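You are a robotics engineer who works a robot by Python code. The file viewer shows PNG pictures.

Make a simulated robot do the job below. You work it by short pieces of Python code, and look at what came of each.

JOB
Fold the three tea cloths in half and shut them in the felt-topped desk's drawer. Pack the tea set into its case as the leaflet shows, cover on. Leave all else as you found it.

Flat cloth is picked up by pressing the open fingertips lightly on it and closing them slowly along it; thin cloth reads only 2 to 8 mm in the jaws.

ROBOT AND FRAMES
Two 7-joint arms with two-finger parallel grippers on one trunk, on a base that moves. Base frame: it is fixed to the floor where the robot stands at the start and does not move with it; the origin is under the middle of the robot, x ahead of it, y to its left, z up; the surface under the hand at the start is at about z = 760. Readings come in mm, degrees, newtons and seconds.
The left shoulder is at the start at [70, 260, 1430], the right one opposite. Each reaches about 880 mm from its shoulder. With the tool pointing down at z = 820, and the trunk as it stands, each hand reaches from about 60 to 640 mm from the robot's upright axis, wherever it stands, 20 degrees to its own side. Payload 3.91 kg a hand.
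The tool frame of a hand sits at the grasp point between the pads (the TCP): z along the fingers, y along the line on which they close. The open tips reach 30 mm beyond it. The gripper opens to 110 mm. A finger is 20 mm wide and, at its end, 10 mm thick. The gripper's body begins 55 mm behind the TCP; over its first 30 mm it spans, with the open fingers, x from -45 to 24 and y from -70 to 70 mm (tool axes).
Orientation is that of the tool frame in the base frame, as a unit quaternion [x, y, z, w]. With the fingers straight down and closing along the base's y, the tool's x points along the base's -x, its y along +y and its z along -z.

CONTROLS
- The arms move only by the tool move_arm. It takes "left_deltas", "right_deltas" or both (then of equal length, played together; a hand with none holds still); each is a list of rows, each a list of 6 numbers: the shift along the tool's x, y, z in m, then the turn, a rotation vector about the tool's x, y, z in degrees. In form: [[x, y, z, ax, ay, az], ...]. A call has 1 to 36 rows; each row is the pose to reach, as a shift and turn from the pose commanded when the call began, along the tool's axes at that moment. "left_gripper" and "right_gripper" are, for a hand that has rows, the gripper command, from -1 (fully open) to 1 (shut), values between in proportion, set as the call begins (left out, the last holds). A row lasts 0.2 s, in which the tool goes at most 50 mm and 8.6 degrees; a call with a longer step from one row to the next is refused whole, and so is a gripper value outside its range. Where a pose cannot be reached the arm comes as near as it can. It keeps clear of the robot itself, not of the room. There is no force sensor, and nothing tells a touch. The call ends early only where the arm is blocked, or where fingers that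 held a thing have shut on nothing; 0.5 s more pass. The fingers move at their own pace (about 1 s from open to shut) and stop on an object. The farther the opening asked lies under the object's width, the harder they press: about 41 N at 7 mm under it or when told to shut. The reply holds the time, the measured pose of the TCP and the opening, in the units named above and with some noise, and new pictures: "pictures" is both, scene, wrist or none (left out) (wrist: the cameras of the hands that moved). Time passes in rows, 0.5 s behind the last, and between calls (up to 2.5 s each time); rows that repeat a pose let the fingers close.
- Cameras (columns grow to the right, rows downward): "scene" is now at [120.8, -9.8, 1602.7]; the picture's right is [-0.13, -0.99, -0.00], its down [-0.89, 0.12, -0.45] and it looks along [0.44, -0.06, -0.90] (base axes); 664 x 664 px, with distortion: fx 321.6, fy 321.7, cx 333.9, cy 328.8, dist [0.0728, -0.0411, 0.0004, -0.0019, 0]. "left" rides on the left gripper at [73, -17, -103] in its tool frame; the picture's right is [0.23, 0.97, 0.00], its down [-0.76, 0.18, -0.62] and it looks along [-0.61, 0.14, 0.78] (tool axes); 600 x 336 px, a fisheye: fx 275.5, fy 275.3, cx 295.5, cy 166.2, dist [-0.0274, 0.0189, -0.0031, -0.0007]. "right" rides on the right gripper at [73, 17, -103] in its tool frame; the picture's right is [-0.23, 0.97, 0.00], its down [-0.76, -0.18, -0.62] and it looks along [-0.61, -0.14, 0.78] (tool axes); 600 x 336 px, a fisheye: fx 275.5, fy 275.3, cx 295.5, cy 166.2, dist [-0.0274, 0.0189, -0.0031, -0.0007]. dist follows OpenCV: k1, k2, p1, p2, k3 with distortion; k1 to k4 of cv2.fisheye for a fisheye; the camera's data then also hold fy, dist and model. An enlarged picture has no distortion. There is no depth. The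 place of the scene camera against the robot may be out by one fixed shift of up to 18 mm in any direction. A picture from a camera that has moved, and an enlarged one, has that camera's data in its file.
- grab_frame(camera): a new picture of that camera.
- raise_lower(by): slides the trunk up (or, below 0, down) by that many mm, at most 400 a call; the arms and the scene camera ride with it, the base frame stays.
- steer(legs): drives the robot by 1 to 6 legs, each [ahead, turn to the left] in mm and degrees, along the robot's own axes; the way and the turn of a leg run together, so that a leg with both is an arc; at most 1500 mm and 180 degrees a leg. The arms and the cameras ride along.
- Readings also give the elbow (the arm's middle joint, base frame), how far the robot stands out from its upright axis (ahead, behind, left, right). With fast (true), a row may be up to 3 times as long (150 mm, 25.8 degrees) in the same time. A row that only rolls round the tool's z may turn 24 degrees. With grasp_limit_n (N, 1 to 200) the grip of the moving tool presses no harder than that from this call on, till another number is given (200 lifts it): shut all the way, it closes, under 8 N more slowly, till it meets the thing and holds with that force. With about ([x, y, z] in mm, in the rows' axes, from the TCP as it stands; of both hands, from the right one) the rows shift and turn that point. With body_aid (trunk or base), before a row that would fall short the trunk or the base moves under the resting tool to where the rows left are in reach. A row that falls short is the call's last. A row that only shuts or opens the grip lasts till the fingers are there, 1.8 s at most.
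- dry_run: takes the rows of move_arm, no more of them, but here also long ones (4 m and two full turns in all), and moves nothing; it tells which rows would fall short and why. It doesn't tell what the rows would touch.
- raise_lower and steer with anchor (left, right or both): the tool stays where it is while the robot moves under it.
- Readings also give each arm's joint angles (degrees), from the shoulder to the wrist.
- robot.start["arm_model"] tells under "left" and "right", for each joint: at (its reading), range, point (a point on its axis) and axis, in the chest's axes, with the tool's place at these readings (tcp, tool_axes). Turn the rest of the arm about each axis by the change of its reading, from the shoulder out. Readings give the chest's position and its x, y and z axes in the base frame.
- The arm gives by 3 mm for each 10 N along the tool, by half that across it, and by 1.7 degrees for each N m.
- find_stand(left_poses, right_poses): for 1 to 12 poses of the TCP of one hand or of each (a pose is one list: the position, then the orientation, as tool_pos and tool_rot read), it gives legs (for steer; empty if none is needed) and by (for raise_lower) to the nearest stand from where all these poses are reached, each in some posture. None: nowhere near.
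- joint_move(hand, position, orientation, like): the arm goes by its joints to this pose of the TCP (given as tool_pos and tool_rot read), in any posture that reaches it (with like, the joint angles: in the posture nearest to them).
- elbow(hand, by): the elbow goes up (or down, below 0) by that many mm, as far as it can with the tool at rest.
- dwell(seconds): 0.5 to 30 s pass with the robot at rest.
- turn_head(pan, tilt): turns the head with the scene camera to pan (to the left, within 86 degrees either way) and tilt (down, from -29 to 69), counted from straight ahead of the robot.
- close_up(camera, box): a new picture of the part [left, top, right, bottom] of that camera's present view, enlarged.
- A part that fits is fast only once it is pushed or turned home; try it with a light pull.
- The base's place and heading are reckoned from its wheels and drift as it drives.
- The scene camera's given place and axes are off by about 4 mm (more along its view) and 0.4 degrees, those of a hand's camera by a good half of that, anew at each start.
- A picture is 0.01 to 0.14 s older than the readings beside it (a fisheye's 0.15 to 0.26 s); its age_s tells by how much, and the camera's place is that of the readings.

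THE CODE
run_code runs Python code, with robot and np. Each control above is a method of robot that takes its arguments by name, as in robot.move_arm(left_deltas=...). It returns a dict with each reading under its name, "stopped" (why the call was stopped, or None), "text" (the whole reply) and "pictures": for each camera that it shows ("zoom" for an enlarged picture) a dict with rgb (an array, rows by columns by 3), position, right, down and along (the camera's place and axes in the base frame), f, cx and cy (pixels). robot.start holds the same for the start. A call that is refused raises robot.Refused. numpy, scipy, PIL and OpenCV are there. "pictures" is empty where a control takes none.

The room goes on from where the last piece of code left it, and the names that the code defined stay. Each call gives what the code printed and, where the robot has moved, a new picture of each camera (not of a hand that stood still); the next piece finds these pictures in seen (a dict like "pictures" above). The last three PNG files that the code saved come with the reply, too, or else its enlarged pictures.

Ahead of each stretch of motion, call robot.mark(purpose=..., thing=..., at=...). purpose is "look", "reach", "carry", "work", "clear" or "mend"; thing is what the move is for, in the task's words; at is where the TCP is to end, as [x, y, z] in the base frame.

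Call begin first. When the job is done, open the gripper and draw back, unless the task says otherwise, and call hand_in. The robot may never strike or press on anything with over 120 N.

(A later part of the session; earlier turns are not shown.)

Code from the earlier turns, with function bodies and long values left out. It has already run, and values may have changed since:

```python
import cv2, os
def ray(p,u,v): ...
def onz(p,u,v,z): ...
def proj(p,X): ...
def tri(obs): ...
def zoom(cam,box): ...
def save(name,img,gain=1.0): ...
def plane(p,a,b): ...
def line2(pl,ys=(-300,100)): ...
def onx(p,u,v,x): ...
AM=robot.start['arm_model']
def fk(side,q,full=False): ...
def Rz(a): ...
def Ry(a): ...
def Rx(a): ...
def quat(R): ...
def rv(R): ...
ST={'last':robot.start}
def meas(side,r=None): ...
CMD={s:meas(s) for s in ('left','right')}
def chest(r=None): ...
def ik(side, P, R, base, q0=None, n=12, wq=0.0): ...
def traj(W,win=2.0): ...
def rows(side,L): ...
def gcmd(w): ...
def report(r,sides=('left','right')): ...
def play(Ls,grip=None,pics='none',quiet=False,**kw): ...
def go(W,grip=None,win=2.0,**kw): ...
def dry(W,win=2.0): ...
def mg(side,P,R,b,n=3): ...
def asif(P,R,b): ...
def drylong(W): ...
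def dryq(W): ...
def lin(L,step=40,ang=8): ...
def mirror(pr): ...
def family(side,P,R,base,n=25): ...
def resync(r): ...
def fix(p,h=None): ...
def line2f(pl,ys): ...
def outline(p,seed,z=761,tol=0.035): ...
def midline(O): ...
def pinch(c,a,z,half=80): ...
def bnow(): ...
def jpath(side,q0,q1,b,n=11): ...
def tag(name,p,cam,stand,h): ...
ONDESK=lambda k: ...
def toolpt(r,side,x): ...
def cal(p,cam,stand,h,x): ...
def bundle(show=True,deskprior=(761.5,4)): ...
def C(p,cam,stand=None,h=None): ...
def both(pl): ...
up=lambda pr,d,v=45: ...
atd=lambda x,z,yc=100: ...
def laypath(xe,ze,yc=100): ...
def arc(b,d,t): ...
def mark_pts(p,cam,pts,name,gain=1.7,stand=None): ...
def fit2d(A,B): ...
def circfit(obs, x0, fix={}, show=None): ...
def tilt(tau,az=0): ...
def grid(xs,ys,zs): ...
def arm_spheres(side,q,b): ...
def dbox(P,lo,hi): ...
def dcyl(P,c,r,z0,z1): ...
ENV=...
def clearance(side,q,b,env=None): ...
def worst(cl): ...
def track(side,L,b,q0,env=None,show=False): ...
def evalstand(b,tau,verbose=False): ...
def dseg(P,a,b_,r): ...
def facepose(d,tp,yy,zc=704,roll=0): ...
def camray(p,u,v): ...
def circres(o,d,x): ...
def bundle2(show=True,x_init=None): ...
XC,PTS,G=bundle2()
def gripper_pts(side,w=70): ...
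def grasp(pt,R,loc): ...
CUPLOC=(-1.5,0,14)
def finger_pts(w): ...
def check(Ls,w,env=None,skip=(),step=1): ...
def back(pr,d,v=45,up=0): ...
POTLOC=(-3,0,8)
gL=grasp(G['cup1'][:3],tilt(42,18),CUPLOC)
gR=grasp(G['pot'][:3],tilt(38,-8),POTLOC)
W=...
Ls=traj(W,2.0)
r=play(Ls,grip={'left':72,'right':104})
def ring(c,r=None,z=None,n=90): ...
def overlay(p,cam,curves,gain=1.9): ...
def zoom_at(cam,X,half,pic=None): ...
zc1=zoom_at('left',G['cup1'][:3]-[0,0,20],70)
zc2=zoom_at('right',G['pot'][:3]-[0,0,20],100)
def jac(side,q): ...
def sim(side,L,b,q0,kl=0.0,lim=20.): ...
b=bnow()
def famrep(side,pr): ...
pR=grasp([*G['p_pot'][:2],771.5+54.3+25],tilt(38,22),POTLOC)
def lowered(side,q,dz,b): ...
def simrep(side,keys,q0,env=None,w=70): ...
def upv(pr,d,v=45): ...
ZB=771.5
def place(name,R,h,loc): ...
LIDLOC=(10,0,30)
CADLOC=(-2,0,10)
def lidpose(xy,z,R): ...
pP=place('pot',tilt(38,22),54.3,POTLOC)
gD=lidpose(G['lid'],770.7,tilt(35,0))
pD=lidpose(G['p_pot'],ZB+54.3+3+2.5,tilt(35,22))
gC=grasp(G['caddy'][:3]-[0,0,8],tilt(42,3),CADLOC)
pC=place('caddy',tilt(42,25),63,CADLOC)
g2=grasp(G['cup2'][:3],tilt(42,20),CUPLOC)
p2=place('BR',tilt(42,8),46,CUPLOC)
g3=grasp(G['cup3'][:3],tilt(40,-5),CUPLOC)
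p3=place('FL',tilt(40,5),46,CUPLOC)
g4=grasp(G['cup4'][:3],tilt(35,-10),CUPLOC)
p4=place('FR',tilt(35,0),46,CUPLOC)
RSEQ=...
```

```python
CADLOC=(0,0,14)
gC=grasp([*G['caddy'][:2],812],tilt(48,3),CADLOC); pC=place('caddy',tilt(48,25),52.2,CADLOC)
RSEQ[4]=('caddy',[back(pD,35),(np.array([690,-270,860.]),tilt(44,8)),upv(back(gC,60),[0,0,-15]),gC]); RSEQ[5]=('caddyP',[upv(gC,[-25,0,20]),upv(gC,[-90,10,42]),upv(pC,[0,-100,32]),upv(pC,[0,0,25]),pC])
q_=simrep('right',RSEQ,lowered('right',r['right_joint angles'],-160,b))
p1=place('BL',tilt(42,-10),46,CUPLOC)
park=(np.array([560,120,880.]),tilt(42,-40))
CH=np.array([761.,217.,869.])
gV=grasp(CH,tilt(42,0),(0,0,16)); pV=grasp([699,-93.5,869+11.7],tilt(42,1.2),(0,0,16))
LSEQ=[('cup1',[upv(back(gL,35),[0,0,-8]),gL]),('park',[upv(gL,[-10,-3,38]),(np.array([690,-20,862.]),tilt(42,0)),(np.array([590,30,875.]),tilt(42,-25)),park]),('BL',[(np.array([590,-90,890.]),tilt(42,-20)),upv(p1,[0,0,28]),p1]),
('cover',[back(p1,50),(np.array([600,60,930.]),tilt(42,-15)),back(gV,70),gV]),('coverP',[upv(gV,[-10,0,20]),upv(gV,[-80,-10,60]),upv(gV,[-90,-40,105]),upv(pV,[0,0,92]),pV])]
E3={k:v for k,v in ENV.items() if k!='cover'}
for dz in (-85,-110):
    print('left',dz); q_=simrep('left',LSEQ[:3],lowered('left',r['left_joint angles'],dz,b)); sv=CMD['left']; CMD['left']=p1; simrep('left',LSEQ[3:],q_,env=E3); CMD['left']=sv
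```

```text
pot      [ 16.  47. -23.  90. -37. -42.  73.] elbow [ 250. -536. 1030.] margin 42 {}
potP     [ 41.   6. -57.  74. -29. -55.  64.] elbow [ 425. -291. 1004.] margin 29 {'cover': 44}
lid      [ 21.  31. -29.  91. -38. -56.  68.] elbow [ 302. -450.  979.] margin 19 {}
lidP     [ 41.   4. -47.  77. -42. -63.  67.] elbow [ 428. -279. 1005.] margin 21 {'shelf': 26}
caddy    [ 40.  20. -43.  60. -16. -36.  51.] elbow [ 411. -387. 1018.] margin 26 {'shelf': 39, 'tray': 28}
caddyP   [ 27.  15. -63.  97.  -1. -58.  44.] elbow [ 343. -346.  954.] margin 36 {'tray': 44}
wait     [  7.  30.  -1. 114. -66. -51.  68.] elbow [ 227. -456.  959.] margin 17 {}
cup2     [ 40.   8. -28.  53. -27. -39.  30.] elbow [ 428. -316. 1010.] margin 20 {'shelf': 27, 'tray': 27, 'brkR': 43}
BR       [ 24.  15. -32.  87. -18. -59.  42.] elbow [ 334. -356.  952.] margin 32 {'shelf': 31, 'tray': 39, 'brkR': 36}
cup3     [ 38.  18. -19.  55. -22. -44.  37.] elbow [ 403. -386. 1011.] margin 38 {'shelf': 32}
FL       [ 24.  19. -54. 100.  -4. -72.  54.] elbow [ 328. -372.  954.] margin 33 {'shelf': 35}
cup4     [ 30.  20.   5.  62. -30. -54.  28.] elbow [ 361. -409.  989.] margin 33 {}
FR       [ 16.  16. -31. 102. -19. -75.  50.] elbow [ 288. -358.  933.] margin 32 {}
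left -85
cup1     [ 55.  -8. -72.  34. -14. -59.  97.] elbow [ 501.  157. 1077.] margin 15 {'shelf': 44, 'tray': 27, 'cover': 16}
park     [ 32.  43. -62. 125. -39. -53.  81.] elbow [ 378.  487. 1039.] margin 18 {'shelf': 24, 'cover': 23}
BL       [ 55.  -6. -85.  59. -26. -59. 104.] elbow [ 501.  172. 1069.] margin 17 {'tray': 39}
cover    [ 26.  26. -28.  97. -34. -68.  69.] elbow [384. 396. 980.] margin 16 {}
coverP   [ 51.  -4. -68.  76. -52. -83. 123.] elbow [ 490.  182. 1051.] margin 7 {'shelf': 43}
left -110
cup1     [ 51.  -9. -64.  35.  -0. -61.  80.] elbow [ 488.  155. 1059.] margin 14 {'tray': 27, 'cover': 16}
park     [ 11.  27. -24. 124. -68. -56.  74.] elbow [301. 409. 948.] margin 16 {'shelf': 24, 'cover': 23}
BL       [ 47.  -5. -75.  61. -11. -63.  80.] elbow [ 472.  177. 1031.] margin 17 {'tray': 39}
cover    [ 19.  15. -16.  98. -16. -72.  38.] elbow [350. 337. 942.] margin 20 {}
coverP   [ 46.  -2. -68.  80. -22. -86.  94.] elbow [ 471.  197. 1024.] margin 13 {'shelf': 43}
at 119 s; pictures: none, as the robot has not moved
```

```python
def check(Ls,w,env=None,skip=(),quiet=False):
    env={k:v for k,v in (env or ENV).items() if k not in skip}; b=bnow()
    for s,L in Ls.items():
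        Q=sim(s,L,b,ST['last'][s+'_joint angles'],0.03,15); ww=w[s] if isinstance(w,dict) else w; best={}; rg=np.array(AM[s]['range'])
        for (P_,R_),q in zip(L,Q):
            cl,pts=clearance(s,q,b,env); fp=finger_pts(ww)@R_.T+P_
            for k in env: best[k]=np.minimum(best.get(k,[999]*3),[cl[k][0],cl[k][1],env[k](fp).min()])
        print(s,len(L),'rows; arm/hand/fingers',{k:v.round().astype(int).tolist() for k,v in best.items() if v.min()<40},'margin',round(min(np.minimum(q-rg[:,0],rg[:,1]-q).min() for q in Q)),'end q',Q[-1].round(),'elbow',pts[3].round())
        if best.get('shelf',np.array([99]))[0]<12: print('SHELF TOO NEAR'); return False
    d=dryq(Ls); print(d); return d.startswith('every')
robot.mark(purpose='reach',thing='tea pot, and the cup behind its pocket',at=gR[0].tolist())
r=robot.elbow(hand='left',by=-95); ST['last']=r; report(r,['left'])
r=robot.elbow(hand='right',by=-150); ST['last']=r; report(r,['right'])
W={'left':[upv(back(gL,38),[0,0,-6],30),gL+(14,)],'right':[back(gR,30,30),gR+(14,)]}
Ls=traj(W,1.6); assert check(Ls,{'left':72,'right':104})
r=play(Ls)
zc1=zoom('left',[190,0,410,220]); zc2=zoom('right',[170,0,430,240])
save('a.png',np.hstack([overlay(zc1,'left',[ring(G['cup1'],n=40)],2.4),overlay(zc2,'right',[ring(G['pot'],n=40),ring(G['pot_b'],n=40)])]))
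```

```text
left pos [748.1 -17.9 851.3] err [0.  0.1 0.4] rot err [-0.2  0.3 -0. ] grip 71.7 q [47.6, 5.2, -68.9, 73.7, -22.0, -74.4, 95.1] elbow [484.0, 245.0, 1032.0]
  t 120.6 stopped None base [112.2, 1.3, -3.4] chest [111.7, 1.3, 1279.9]
  right pos [ 609.4 -478.6  870.6] err [ 0.2 -0.5 -0.4] rot err [ 0.1 -0.   0. ] grip 104.1 q [12.7, 55.4, -21.6, 104.9, -45.8, -44.7, 89.5] elbow [225.0, -571.0, 1068.0]
  t 123.0 stopped None base [112.2, 1.3, -3.4] chest [111.8, 1.2, 1280.6]
left 6 rows; arm/hand/fingers {'desk': [127, 55, 26], 'tray': [99, 27, 22], 'cover': [73, 16, 19]} margin 15 end q [ 55.  -8. -71.  34. -12. -59.  95.] elbow [ 499.  156. 1075.]
right 6 rows; arm/hand/fingers {'desk': [140, 68, 29]} margin 39 end q [ 17.  48. -26.  90. -36. -41.  75.] elbow [ 253. -542. 1039.]
every row is in reach
  left pos [832.7   4.5 815.3] err [-0.1  0.9  0.1] rot err [-0.2  0.1  0.1] grip 71.7 q [54.2, -7.8, -69.8, 34.5, -11.1, -59.5, 93.7] elbow [499.0, 159.0, 1072.0]
  right pos [ 650.9 -483.9  818.6] err [0.2 0.2 0. ] rot err [-0. -0. -0.] grip 104.1 q [16.8, 48.3, -26.0, 90.1, -35.5, -41.1, 75.1] elbow [252.0, -541.0, 1038.0]
  t 124.8 stopped None base [112.2, 1.3, -3.4] chest [111.8, 1.5, 1280.6]
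at 125 s; pictures: scene, right, left, a.png
```

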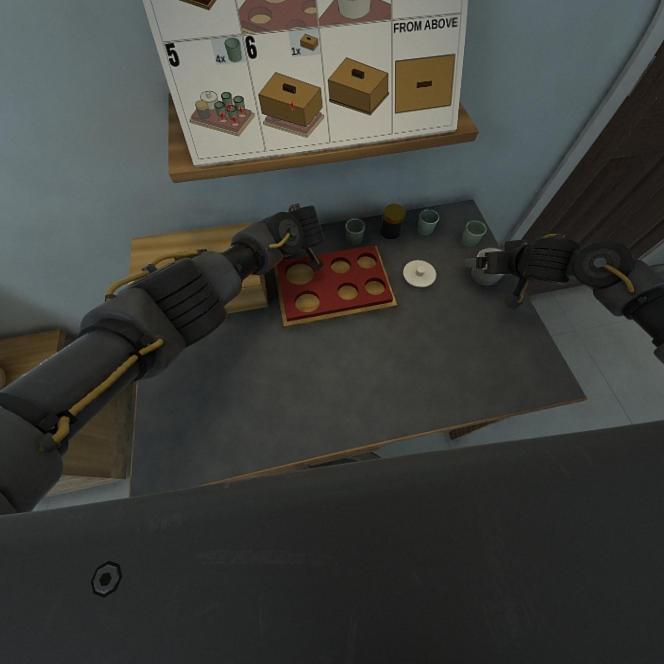

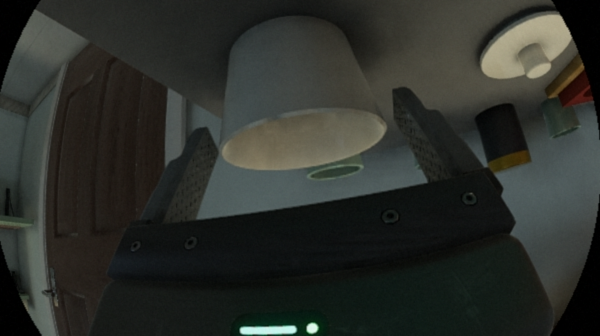

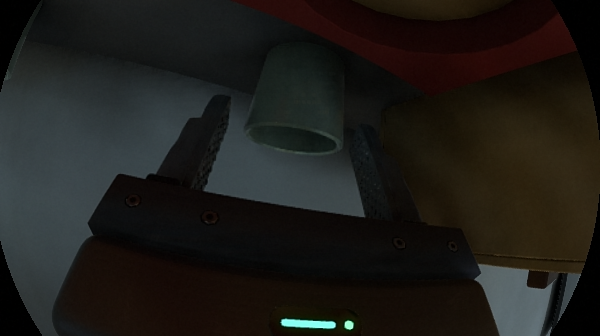

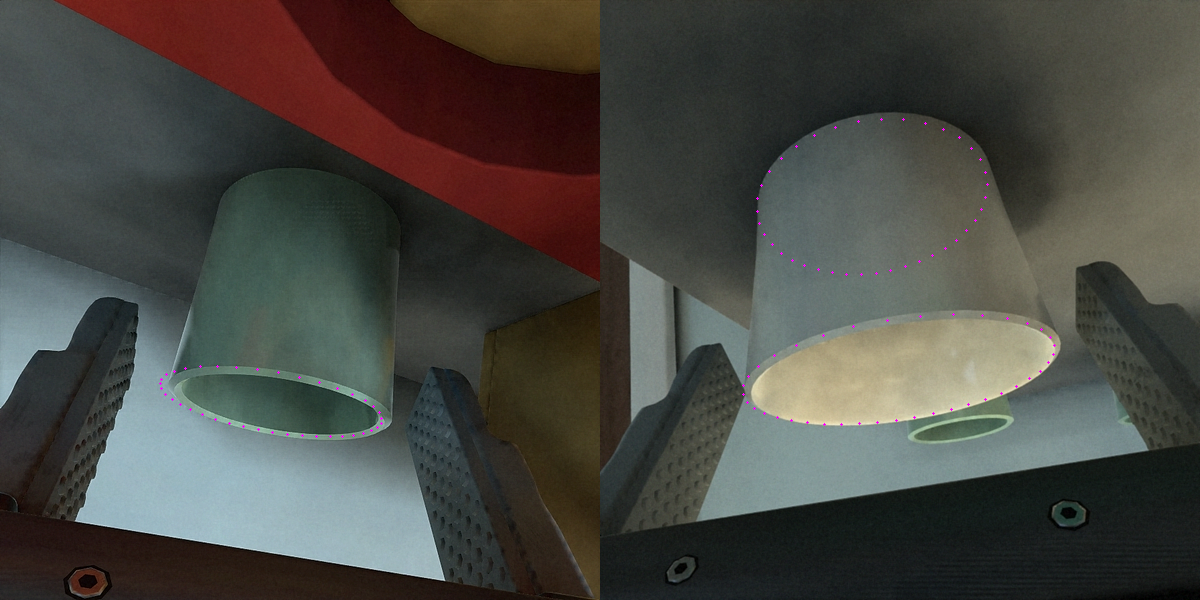

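```python
Rc1=dict(ST['last']); zc1_=zc1; zc2_=zc2
gL2=(gL[0]+1.0*gL[1][:,1],gL[1])
r=play({'left':[gL2],'right':[gR]},grip={'left':0,'right':0},grasp_limit_n=20)
zd1=zoom('left',[190,0,410,220]); zd2=zoom('right',[170,0,430,240])
def fingercorners(side,w):
    p,R=meas(side); return np.array([p+R@np.array([x,s*w/2,z]) for s in (-1,1) for x,z in ((10,30),(-10,30),(10,10),(10,-10))])
save('a.png',np.hstack([overlay(zd1,'left',[ring(G['cup1'],n=40),fingercorners('left',r['left_grip_width'])],2.6),overlay(zd2,'right',[ring(G['pot'],n=40),ring(G['pot_b'],n=40),fingercorners('right',r['right_grip_width'])])]))
```

```text
left pos [832.8   5.  815.7] err [0.3 0.4 0.5] rot err [-0.2  0.1  0.1] grip 50.4 q [54.2, -7.7, -69.7, 34.6, -11.1, -59.6, 93.6] elbow [499.0, 159.0, 1072.0]
  right pos [ 651.1 -484.4  818.5] err [ 0.4 -0.3 -0.1] rot err [ 0.  -0.   0.1] grip 80.1 q [16.9, 48.3, -26.0, 90.0, -35.7, -41.0, 75.1] elbow [253.0, -541.0, 1038.0]
  t 126.3 stopped None base [112.2, 1.3, -3.4] chest [111.7, 1.3, 1280.6]
at 126 s; pictures: scene, right, left, a.png
```

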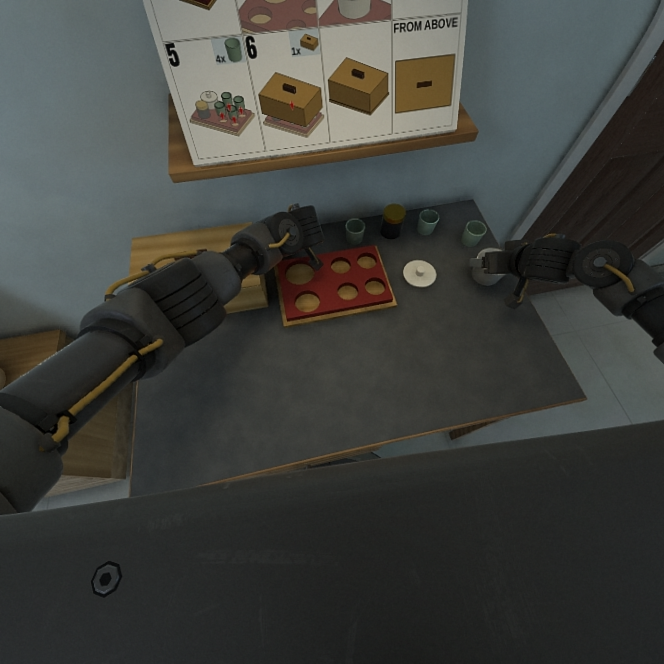

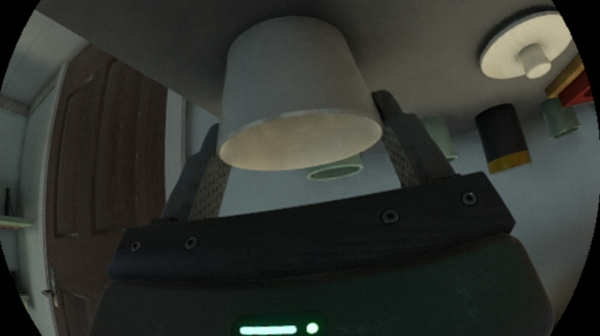

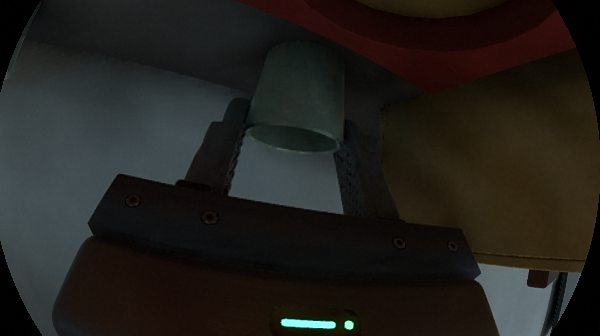

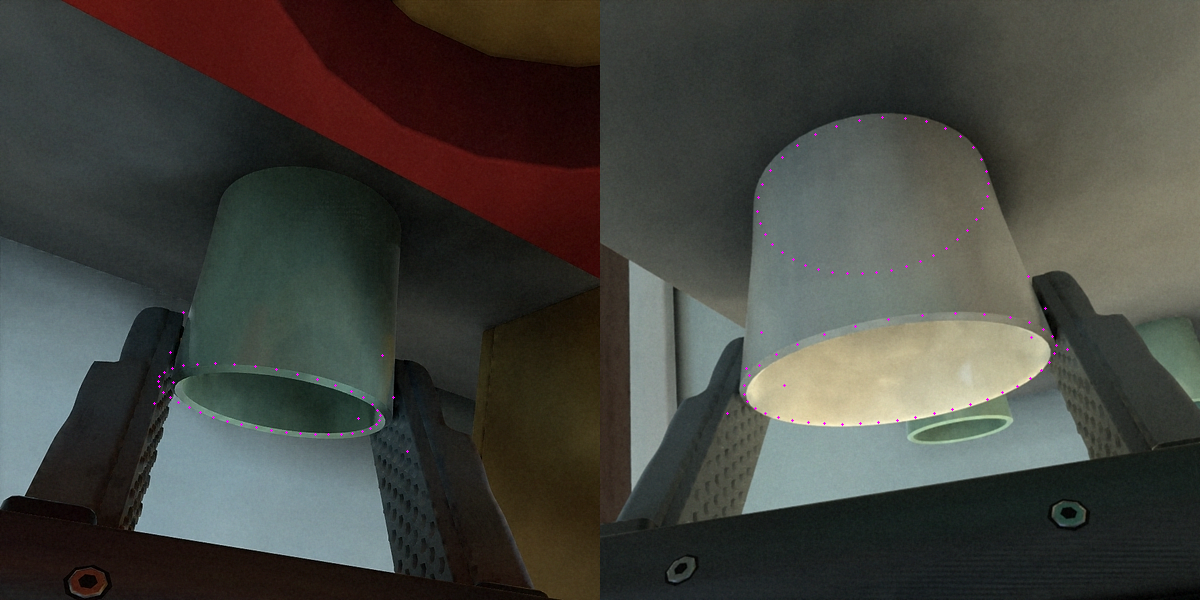

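```python
park=(np.array([540,215,885.]),tilt(42,-10))
W={'left':[upv(gL2,[-2,0,16],12),upv(gL2,[-16,-5,40],20),(np.array([700,-22,866.]),tilt(42,3),40),(np.array([590,20,878.]),tilt(42,-8)),park,park],
   'right':[upv(gR,[0,0,18],12),upv(gR,[3,15,48],20),(np.array([672,-380,872.]),tilt(38,-1),40),(np.array([697,-240,872.]),tilt(38,9)),upv(pP,[-4,-35,38],40),upv(pP,[0,0,24],14)]}
Ls=traj(W,2.0); assert check(Ls,{'left':52,'right':82})
print('hands apart',min(np.linalg.norm(a[0]-b_[0]) for a,b_ in zip(Ls['left'],Ls['right'])))
robot.mark(purpose='carry',thing='tea pot into its pocket',at=pP[0].tolist())
r=play(Ls)
def held(side,loc,h,rt,rb):
    p,R=meas(side); top=p+R@np.array(loc,float); return np.r_[top,rt],np.r_[top-[0,0,h],rb]
top,bot=held('right',POTLOC,54.3,41.2,34); print(top,bot,G['p_pot'])
ze1=zoom('right',[190,0,410,190]); ze2=zoom_at('scene',G['p_pot'][:3]+[0,0,25],55); ze3=zoom_at('left',G['p_pot'][:3]+[0,0,25],55)
cur=[ring(top,n=36),ring(bot,n=36),ring(G['p_pot'],n=36)]
save('a.png',overlay(ze1,'right',cur,2.2)); save('b.png',overlay(ze2,'scene',cur)); save('c.png',overlay(ze3,'left',cur,2.2))
```

```text
left 19 rows; arm/hand/fingers {'shelf': [27, 90, 178], 'desk': [111, 58, 29], 'tray': [101, 30, 29], 'cover': [73, 16, 27]} margin 0 end q [ -4.  21.  -5. 133. -67. -74.  81.] elbow [212. 391. 926.]
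right 19 rows; arm/hand/fingers {'desk': [144, 71, 32], 'tray': [149, 75, 36], 'cover': [148, 56, 35]} margin 29 end q [ 42.   6. -55.  77. -35. -58.  68.] elbow [ 433. -294. 1012.]
every row is in reach
hands apart 286.8673564635297
  left pos [540.4 215.6 885.3] err [0.4 0.6 0.3] rot err [-0.3  0.  -0.2] grip 50.4 q [10.3, 47.6, -47.1, 133.3, -17.1, -73.6, 74.5] elbow [282.0, 516.0, 1017.0]
  right pos [731.1 -17.3 854. ] err [ 0.7  0.  -0.3] rot err [ 0.1 -0.   0.1] grip 80.1 q [42.2, 6.3, -55.0, 76.9, -35.0, -57.7, 68.0] elbow [433.0, -294.0, 1012.0]
  t 131.1 stopped None base [112.2, 1.3, -3.4] chest [111.7, 1.3, 1280.6]
[737.9 -14.6 849.6  41.2] [737.9 -14.6 795.3  34. ] [737.2 -14.6 787.5  37.5]
at 131 s; pictures: scene, right, left, a.png, b.png, c.png
```

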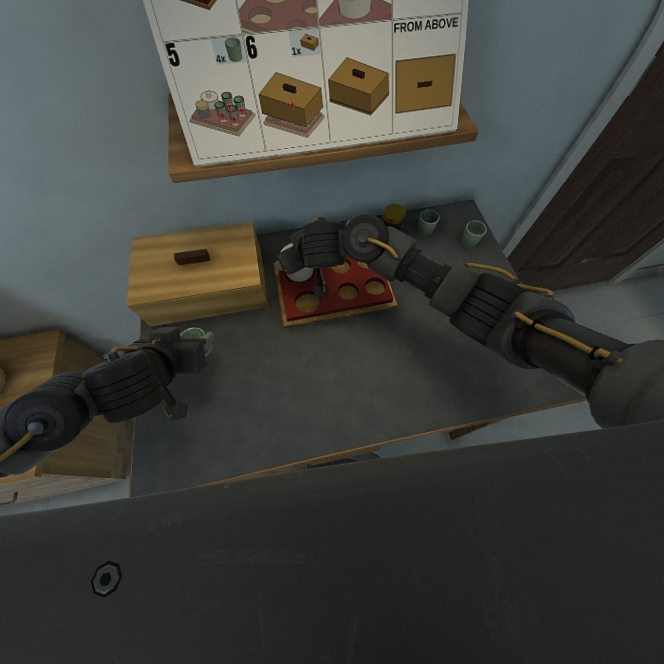

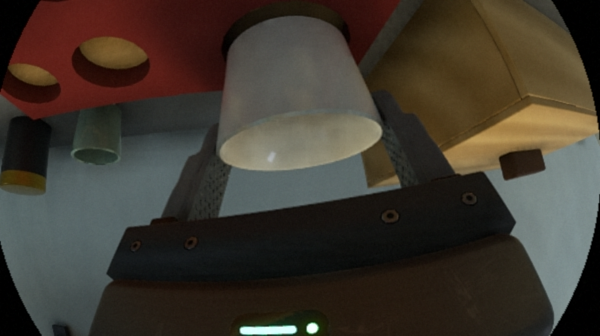

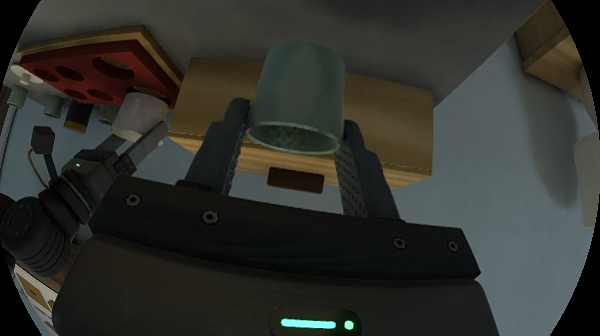

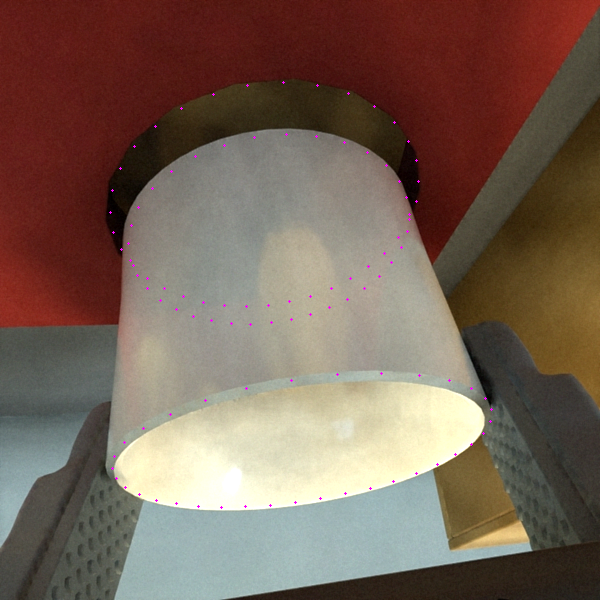

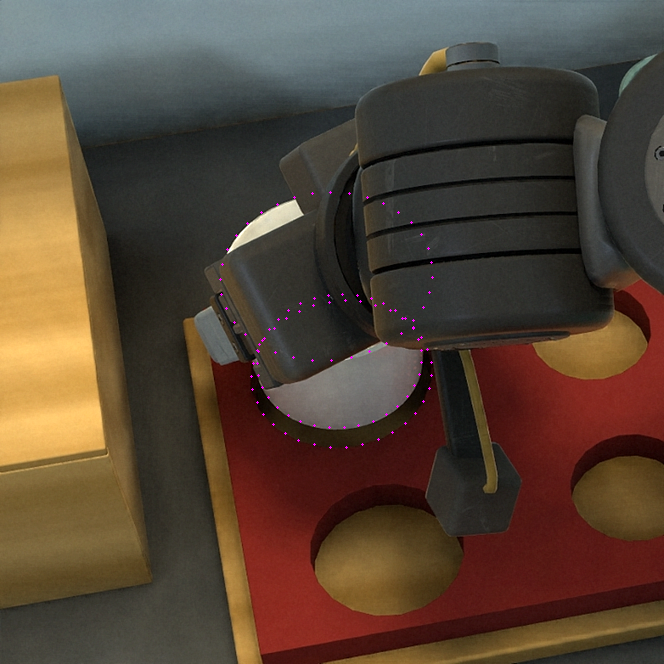

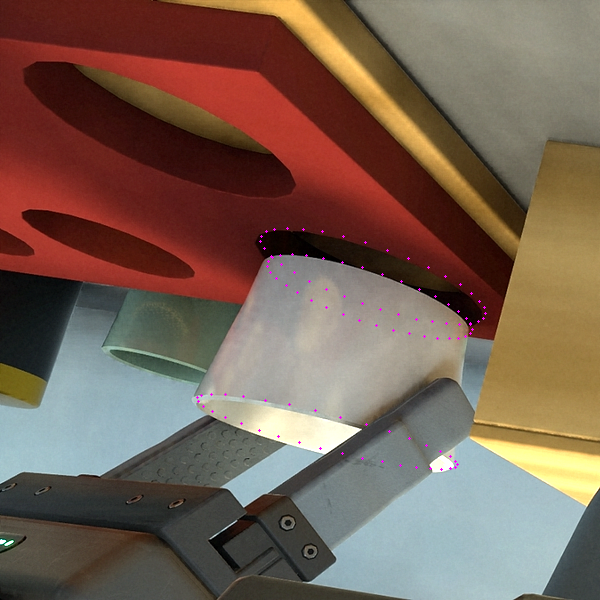

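```python
r=go({'right':[upv(pP,[-0.3,0,8],8),upv(pP,[-0.3,0,-2.0],5)]},win=1.5)
top,bot=held('right',POTLOC,54.3,41.2,34); print(top,bot)
ze1=zoom('right',[190,0,410,190]); ze3=zoom_at('left',G['p_pot'][:3]+[0,0,25],55)
cur=[ring(np.r_[G['p_pot'][:2],ZB+54.3,41.2],n=36),ring(G['p_pot'],n=36)]
save('a.png',np.hstack([overlay(ze1,'right',cur,2.2),overlay(ze3,'left',cur,2.2)]))
```

```text
right pos [731.4 -17.6 830.5] err [ 1.3 -0.3  2.2] rot err [ 0.  -0.2 -0.1] grip 80.1 q [41.8, 6.4, -58.5, 73.9, -29.4, -54.5, 65.5] elbow [430.0, -294.0, 1009.0]
  t 132.4 stopped None base [112.2, 1.3, -3.4] chest [111.4, 1.5, 1280.7]
[738.2 -14.9 826.1  41.2] [738.2 -14.9 771.8  34. ]
at 132 s; pictures: scene, right, a.png
```

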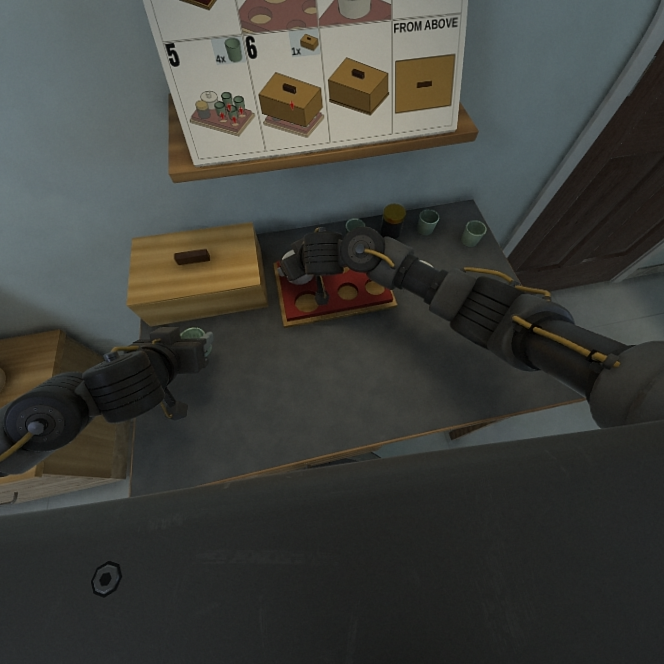

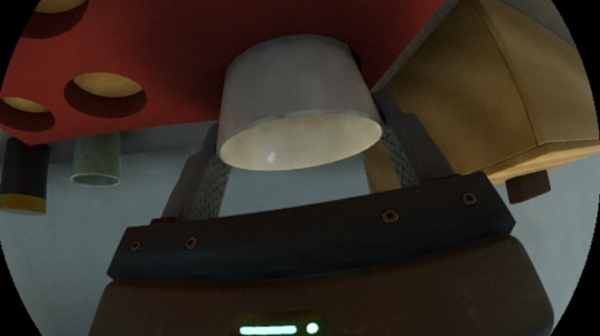

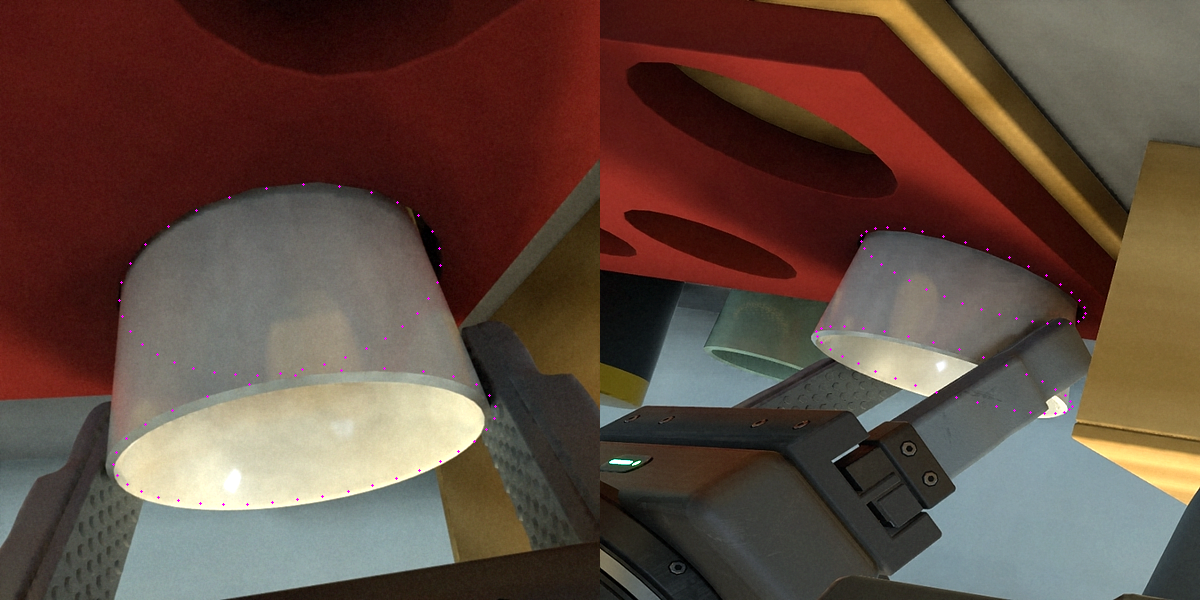

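```python
ENV['pot']=lambda P:dcyl(P,G['p_pot'],42,771,826.5)
W={'right':[upv(pP,[0,0,0.5],3),back(pP,22,14),back(pP,48,30,4),(np.array([665,-200,862.]),tilt(36,10)),back(gD,55,40)]}
Ls=traj(W,1.8); Ls['right']=[CMD['right']]+Ls['right']; assert check(Ls,96)
robot.mark(purpose='clear',thing='tea pot in its pocket',at=back(pP,48)[0].tolist())
r=play(Ls,grip={'right':96})
zf1=zoom_at('right',G['lid'][:3],90); zf2=zoom_at('scene',G['p_pot'][:3]+[0,0,25],55); zf3=zoom_at('left',G['p_pot'][:3]+[0,0,25],55)
potc=np.r_[G['p_pot'][:2],ZB+54.5,41.2]
save('a.png',overlay(zf1,'right',[ring(G['lid'],n=36),ring(G['knob'],n=16)],1.6)); save('b.png',overlay(zf2,'scene',[ring(potc,n=24),ring(G['p_caddy'],n=24)],1.6))
```

```text
right 13 rows; arm/hand/fingers {'desk': [134, 77, 38], 'tray': [123, 49, 10], 'cover': [131, 43, 29], 'pot': [117, 35, 6]} margin 25 end q [ 21.  34. -26. 103. -56. -60.  86.] elbow [ 297. -470.  992.]
every row is in reach
  right pos [ 647.1 -319.7  846.4] err [ 0.2 -0.4  0.3] rot err [ 0.2 -0.2  0.2] grip 96.0 q [21.3, 34.3, -26.5, 102.8, -54.9, -60.0, 85.6] elbow [296.0, -472.0, 993.0]
  t 135.7 stopped None base [112.2, 1.3, -3.4] chest [111.7, 1.6, 1281.1]
at 136 s; pictures: scene, right, a.png, b.png
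```

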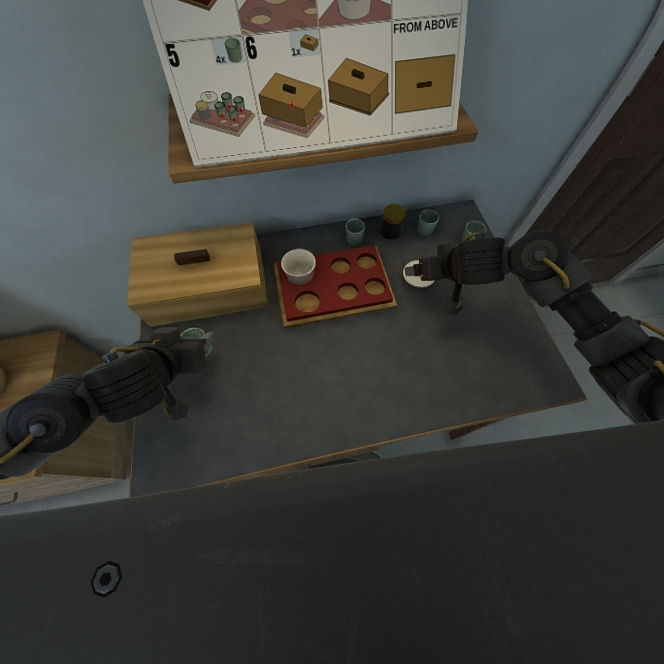

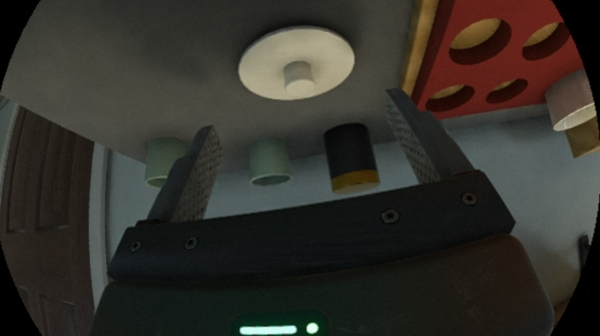

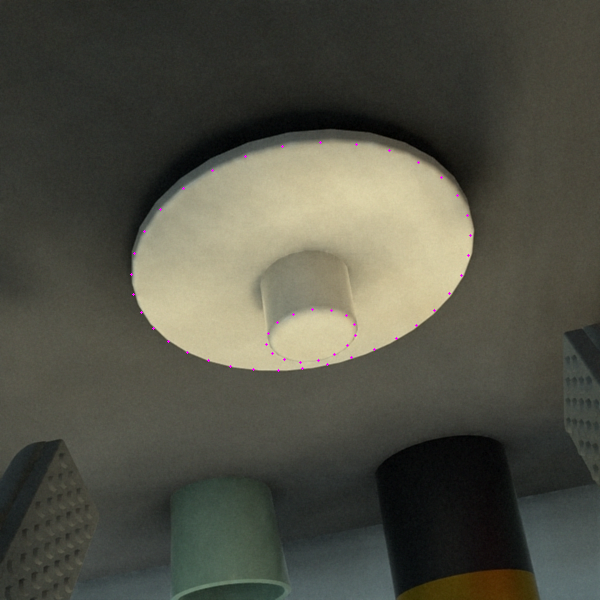

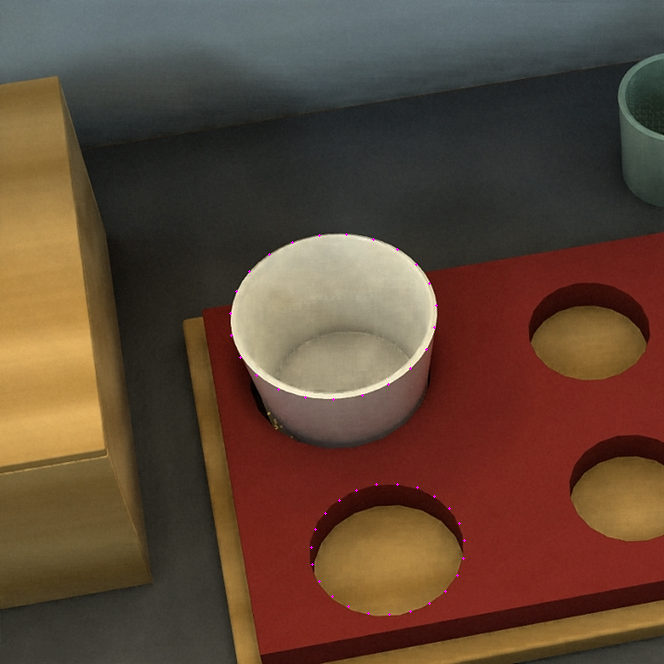

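```python
Ls=traj({'right':[back(gD,18,20),gD+(9,)]},1.6); assert check(Ls,44,skip=('desk',))
robot.mark(purpose='reach',thing="tea pot's lid",at=gD[0].tolist())
r=play(Ls,grip={'right':42})
r=play({'right':[gD]},grip={'right':0},grasp_limit_n=22)
p,R=meas('right'); LIDIN=R.T@(G['lid'][:3]-p); LIDIN[1]=0; print(LIDIN)
zf1=zoom('right',[190,0,410,190]); save('a.png',overlay(zf1,'right',[ring(G['lid'],n=36),ring(G['knob'],n=16)],1.6))
```

```text
right 6 rows; arm/hand/fingers {} margin 31 end q [ 23.  33. -34.  91. -37. -54.  72.] elbow [ 308. -461.  990.]
every row is in reach
  right pos [ 679.4 -319.3  800.6] err [ 1.  -0.  -0.4] rot err [ 0.  -0.2  0. ] grip 61.2 q [23.1, 32.5, -33.5, 90.9, -36.8, -54.4, 71.0] elbow [307.0, -460.0, 989.0]
  t 137.4 stopped None base [112.2, 1.3, -3.4] chest [111.9, 1.5, 1281.1]
  right pos [ 679.3 -319.5  800.6] err [ 0.9 -0.2 -0.4] rot err [ 0.  -0.1  0. ] grip 20.7 q [23.2, 32.4, -33.4, 90.9, -37.0, -54.5, 71.0] elbow [308.0, -460.0, 989.0]
  t 139.3 stopped None base [112.2, 1.3, -3.4] chest [111.8, 1.5, 1281.1]
[10.3  0.  32.3]
at 139 s; pictures: scene, right, a.png
```

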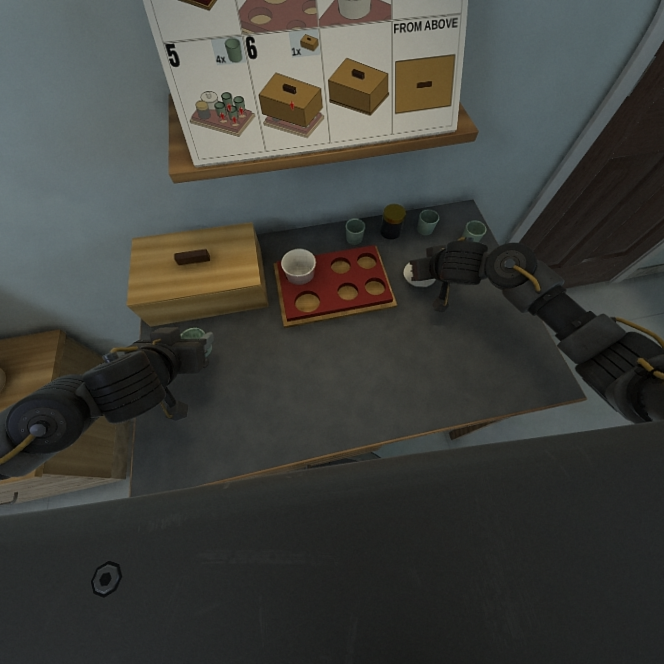

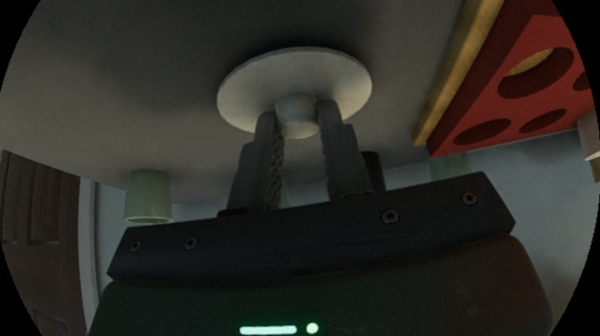

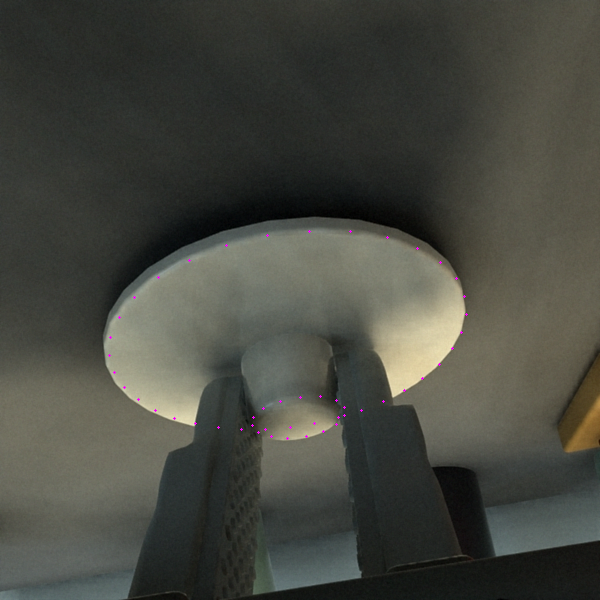

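```python
pD=grasp([*G['p_pot'][:2],829.2],tilt(35,22),LIDIN)
W={'right':[upv(gD,[0,0,15],12),upv(gD,[0,12,55],25),(np.array([695,-200,874.]),tilt(35,10),40),upv(pD,[-6,-45,19],35),upv(pD,[0,0,13],14)]}
Ls=traj(W,1.8); assert check(Ls,22,skip=('desk','pot'))
robot.mark(purpose='carry',thing='lid onto the tea pot',at=pD[0].tolist())
r=play(Ls)
p,R=meas('right'); lc=np.r_[p+R@LIDIN,42]; print(lc)
ze1=zoom('right',[190,0,410,190]); ze2=zoom_at('scene',G['p_pot'][:3]+[0,0,45],50); ze3=zoom_at('left',G['p_pot'][:3]+[0,0,45],50)
cur=[ring(lc,n=36),ring(potc,n=36)]
save('a.png',overlay(ze1,'right',cur,1.7)); save('b.png',overlay(ze2,'scene',cur,1.6)); save('c.png',overlay(ze3,'left',cur,1.9))
```

```text
right 15 rows; arm/hand/fingers {'shelf': [26, 73, 158]} margin 22 end q [ 42.   4. -47.  77. -46. -63.  71.] elbow [ 435. -280. 1014.]
every row is in reach
  right pos [729.  -18.3 874.9] err [1.2 0.1 0.3] rot err [-0.   0.2 -0.2] grip 20.7 q [42.1, 3.4, -47.0, 77.2, -46.4, -63.2, 71.1] elbow [436.0, -278.0, 1014.0]
  t 142.8 stopped None base [112.2, 1.3, -3.4] chest [111.9, 1.3, 1280.9]
[738.3 -14.6 842.5  42. ]
at 143 s; pictures: scene, right, a.png, b.png, c.png
```

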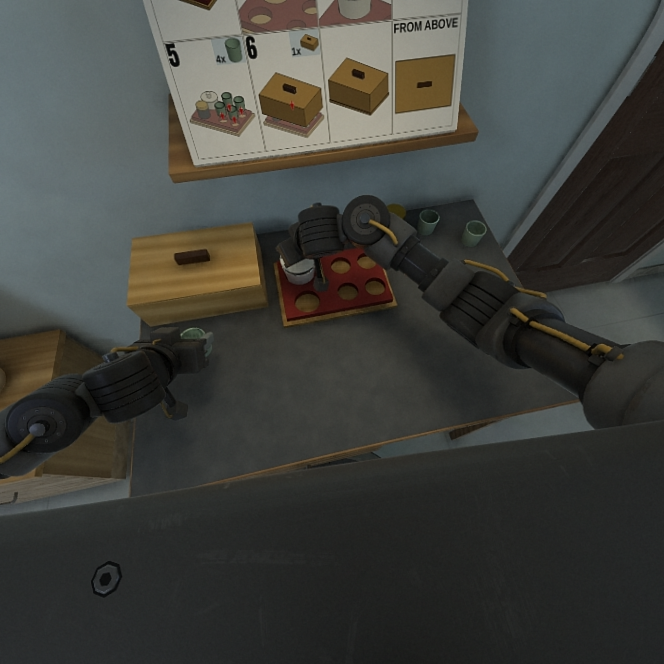

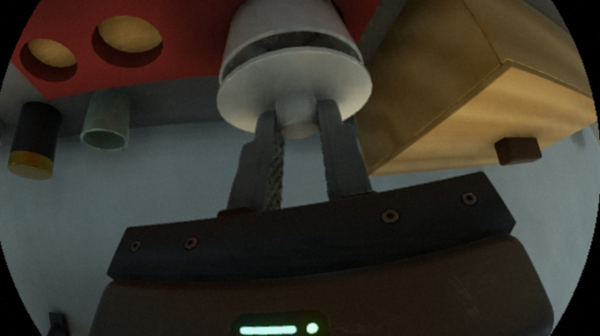

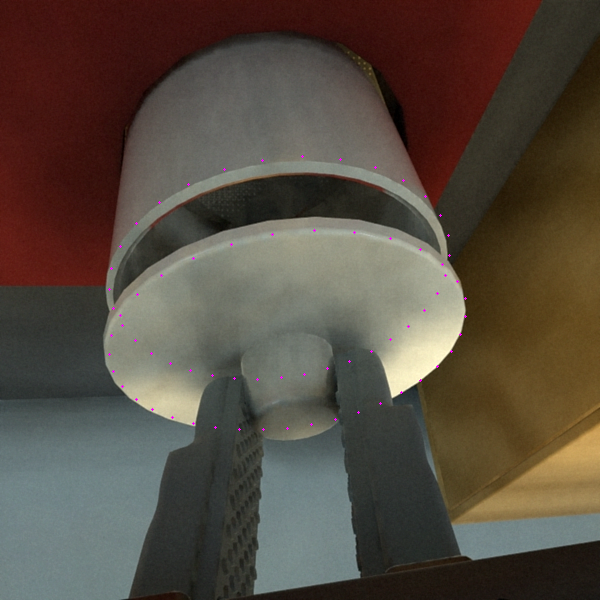

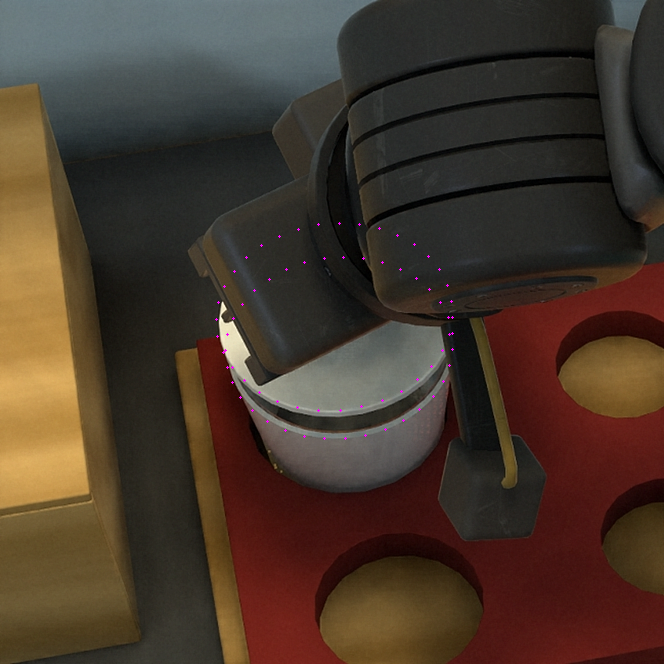

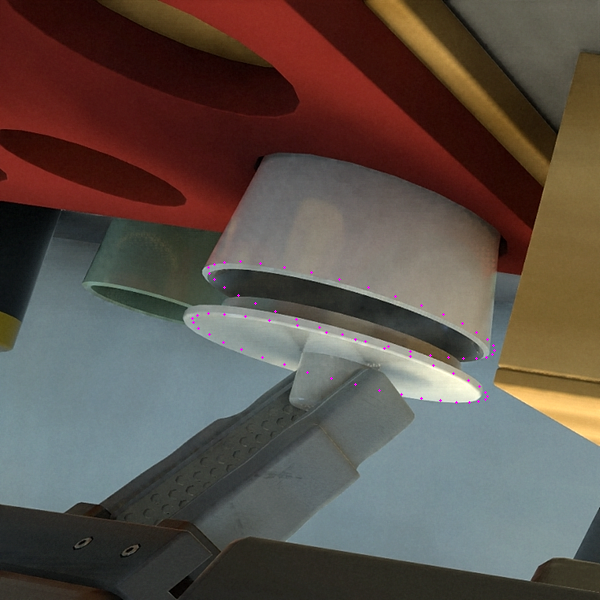

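```python
r=go({'right':[upv(pD,[-0.6,0,3],6),upv(pD,[-0.8,0,-3.0],4)]},win=1.3)
p,R=meas('right'); lc=np.r_[p+R@LIDIN,42]; print(lc)
ze1=zoom('right',[190,0,410,190]); ze3=zoom_at('left',G['p_pot'][:3]+[0,0,40],45)
save('a.png',np.hstack([overlay(ze1,'right',[],1.7),overlay(ze3,'left',[],1.9)]))
```

```text
right pos [727.9 -18.1 861. ] err [0.9 0.3 2.4] rot err [ 0.   0.1 -0.2] grip 20.7 q [41.8, 4.1, -49.7, 76.1, -42.3, -61.3, 69.5] elbow [433.0, -282.0, 1012.0]
  t 143.9 stopped None base [112.2, 1.3, -3.4] chest [111.4, 1.6, 1281.0]
[737.2 -14.4 828.6  42. ]
at 144 s; pictures: scene, right, a.png
```

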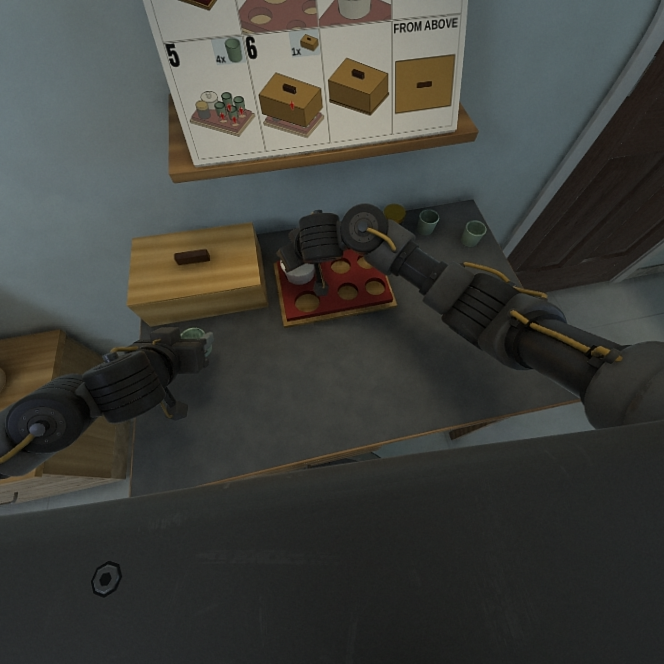

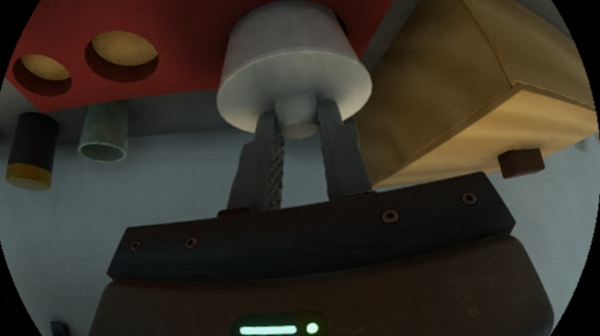

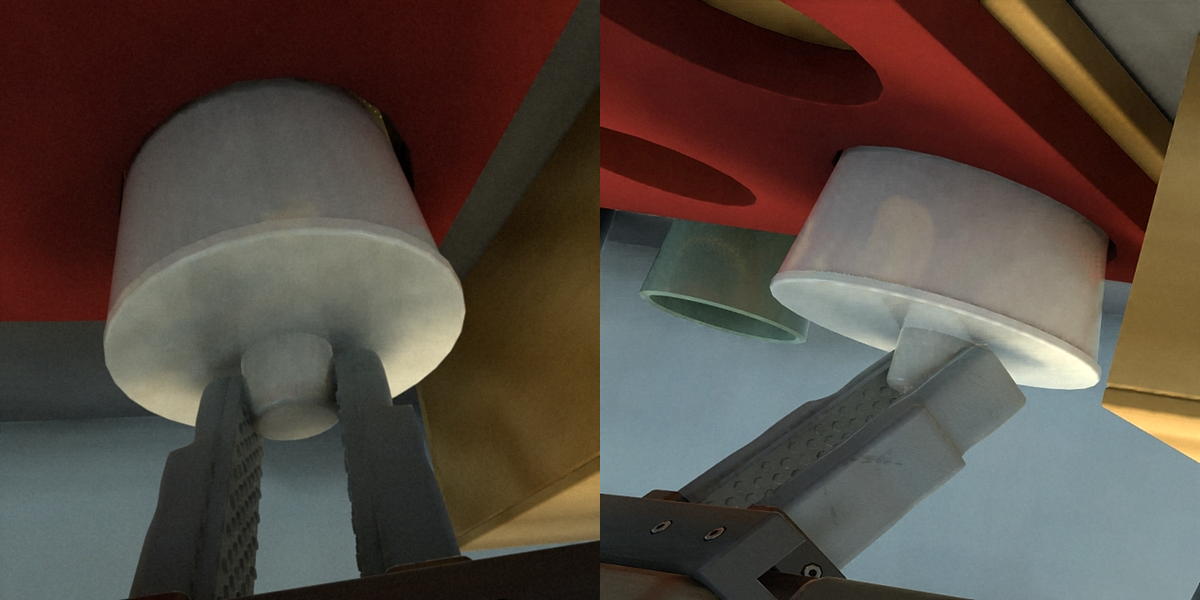

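```python
robot.mark(purpose='work',thing="tea pot's lid (light pull, press home)",at=pD[0].tolist())
r=go({'right':[upv(pD,[-0.8,0,3.0],4)]},win=1.0)
ze4=zoom_at('left',G['p_pot'][:3]+[0,0,40],45)
save('a.png',np.hstack([overlay(ze3,'left',[],1.9),overlay(ze4,'left',[],1.9)]))
```

```text
right pos [728.  -18.5 864.3] err [ 1.  -0.1 -0.3] rot err [-0.   0.2 -0.2] grip 20.7 q [41.8, 3.9, -48.7, 76.5, -43.7, -61.9, 69.9] elbow [434.0, -281.0, 1012.0]
  t 144.8 stopped None base [112.2, 1.3, -3.4] chest [111.8, 1.7, 1280.9]
at 145 s; pictures: scene, right, a.png
```

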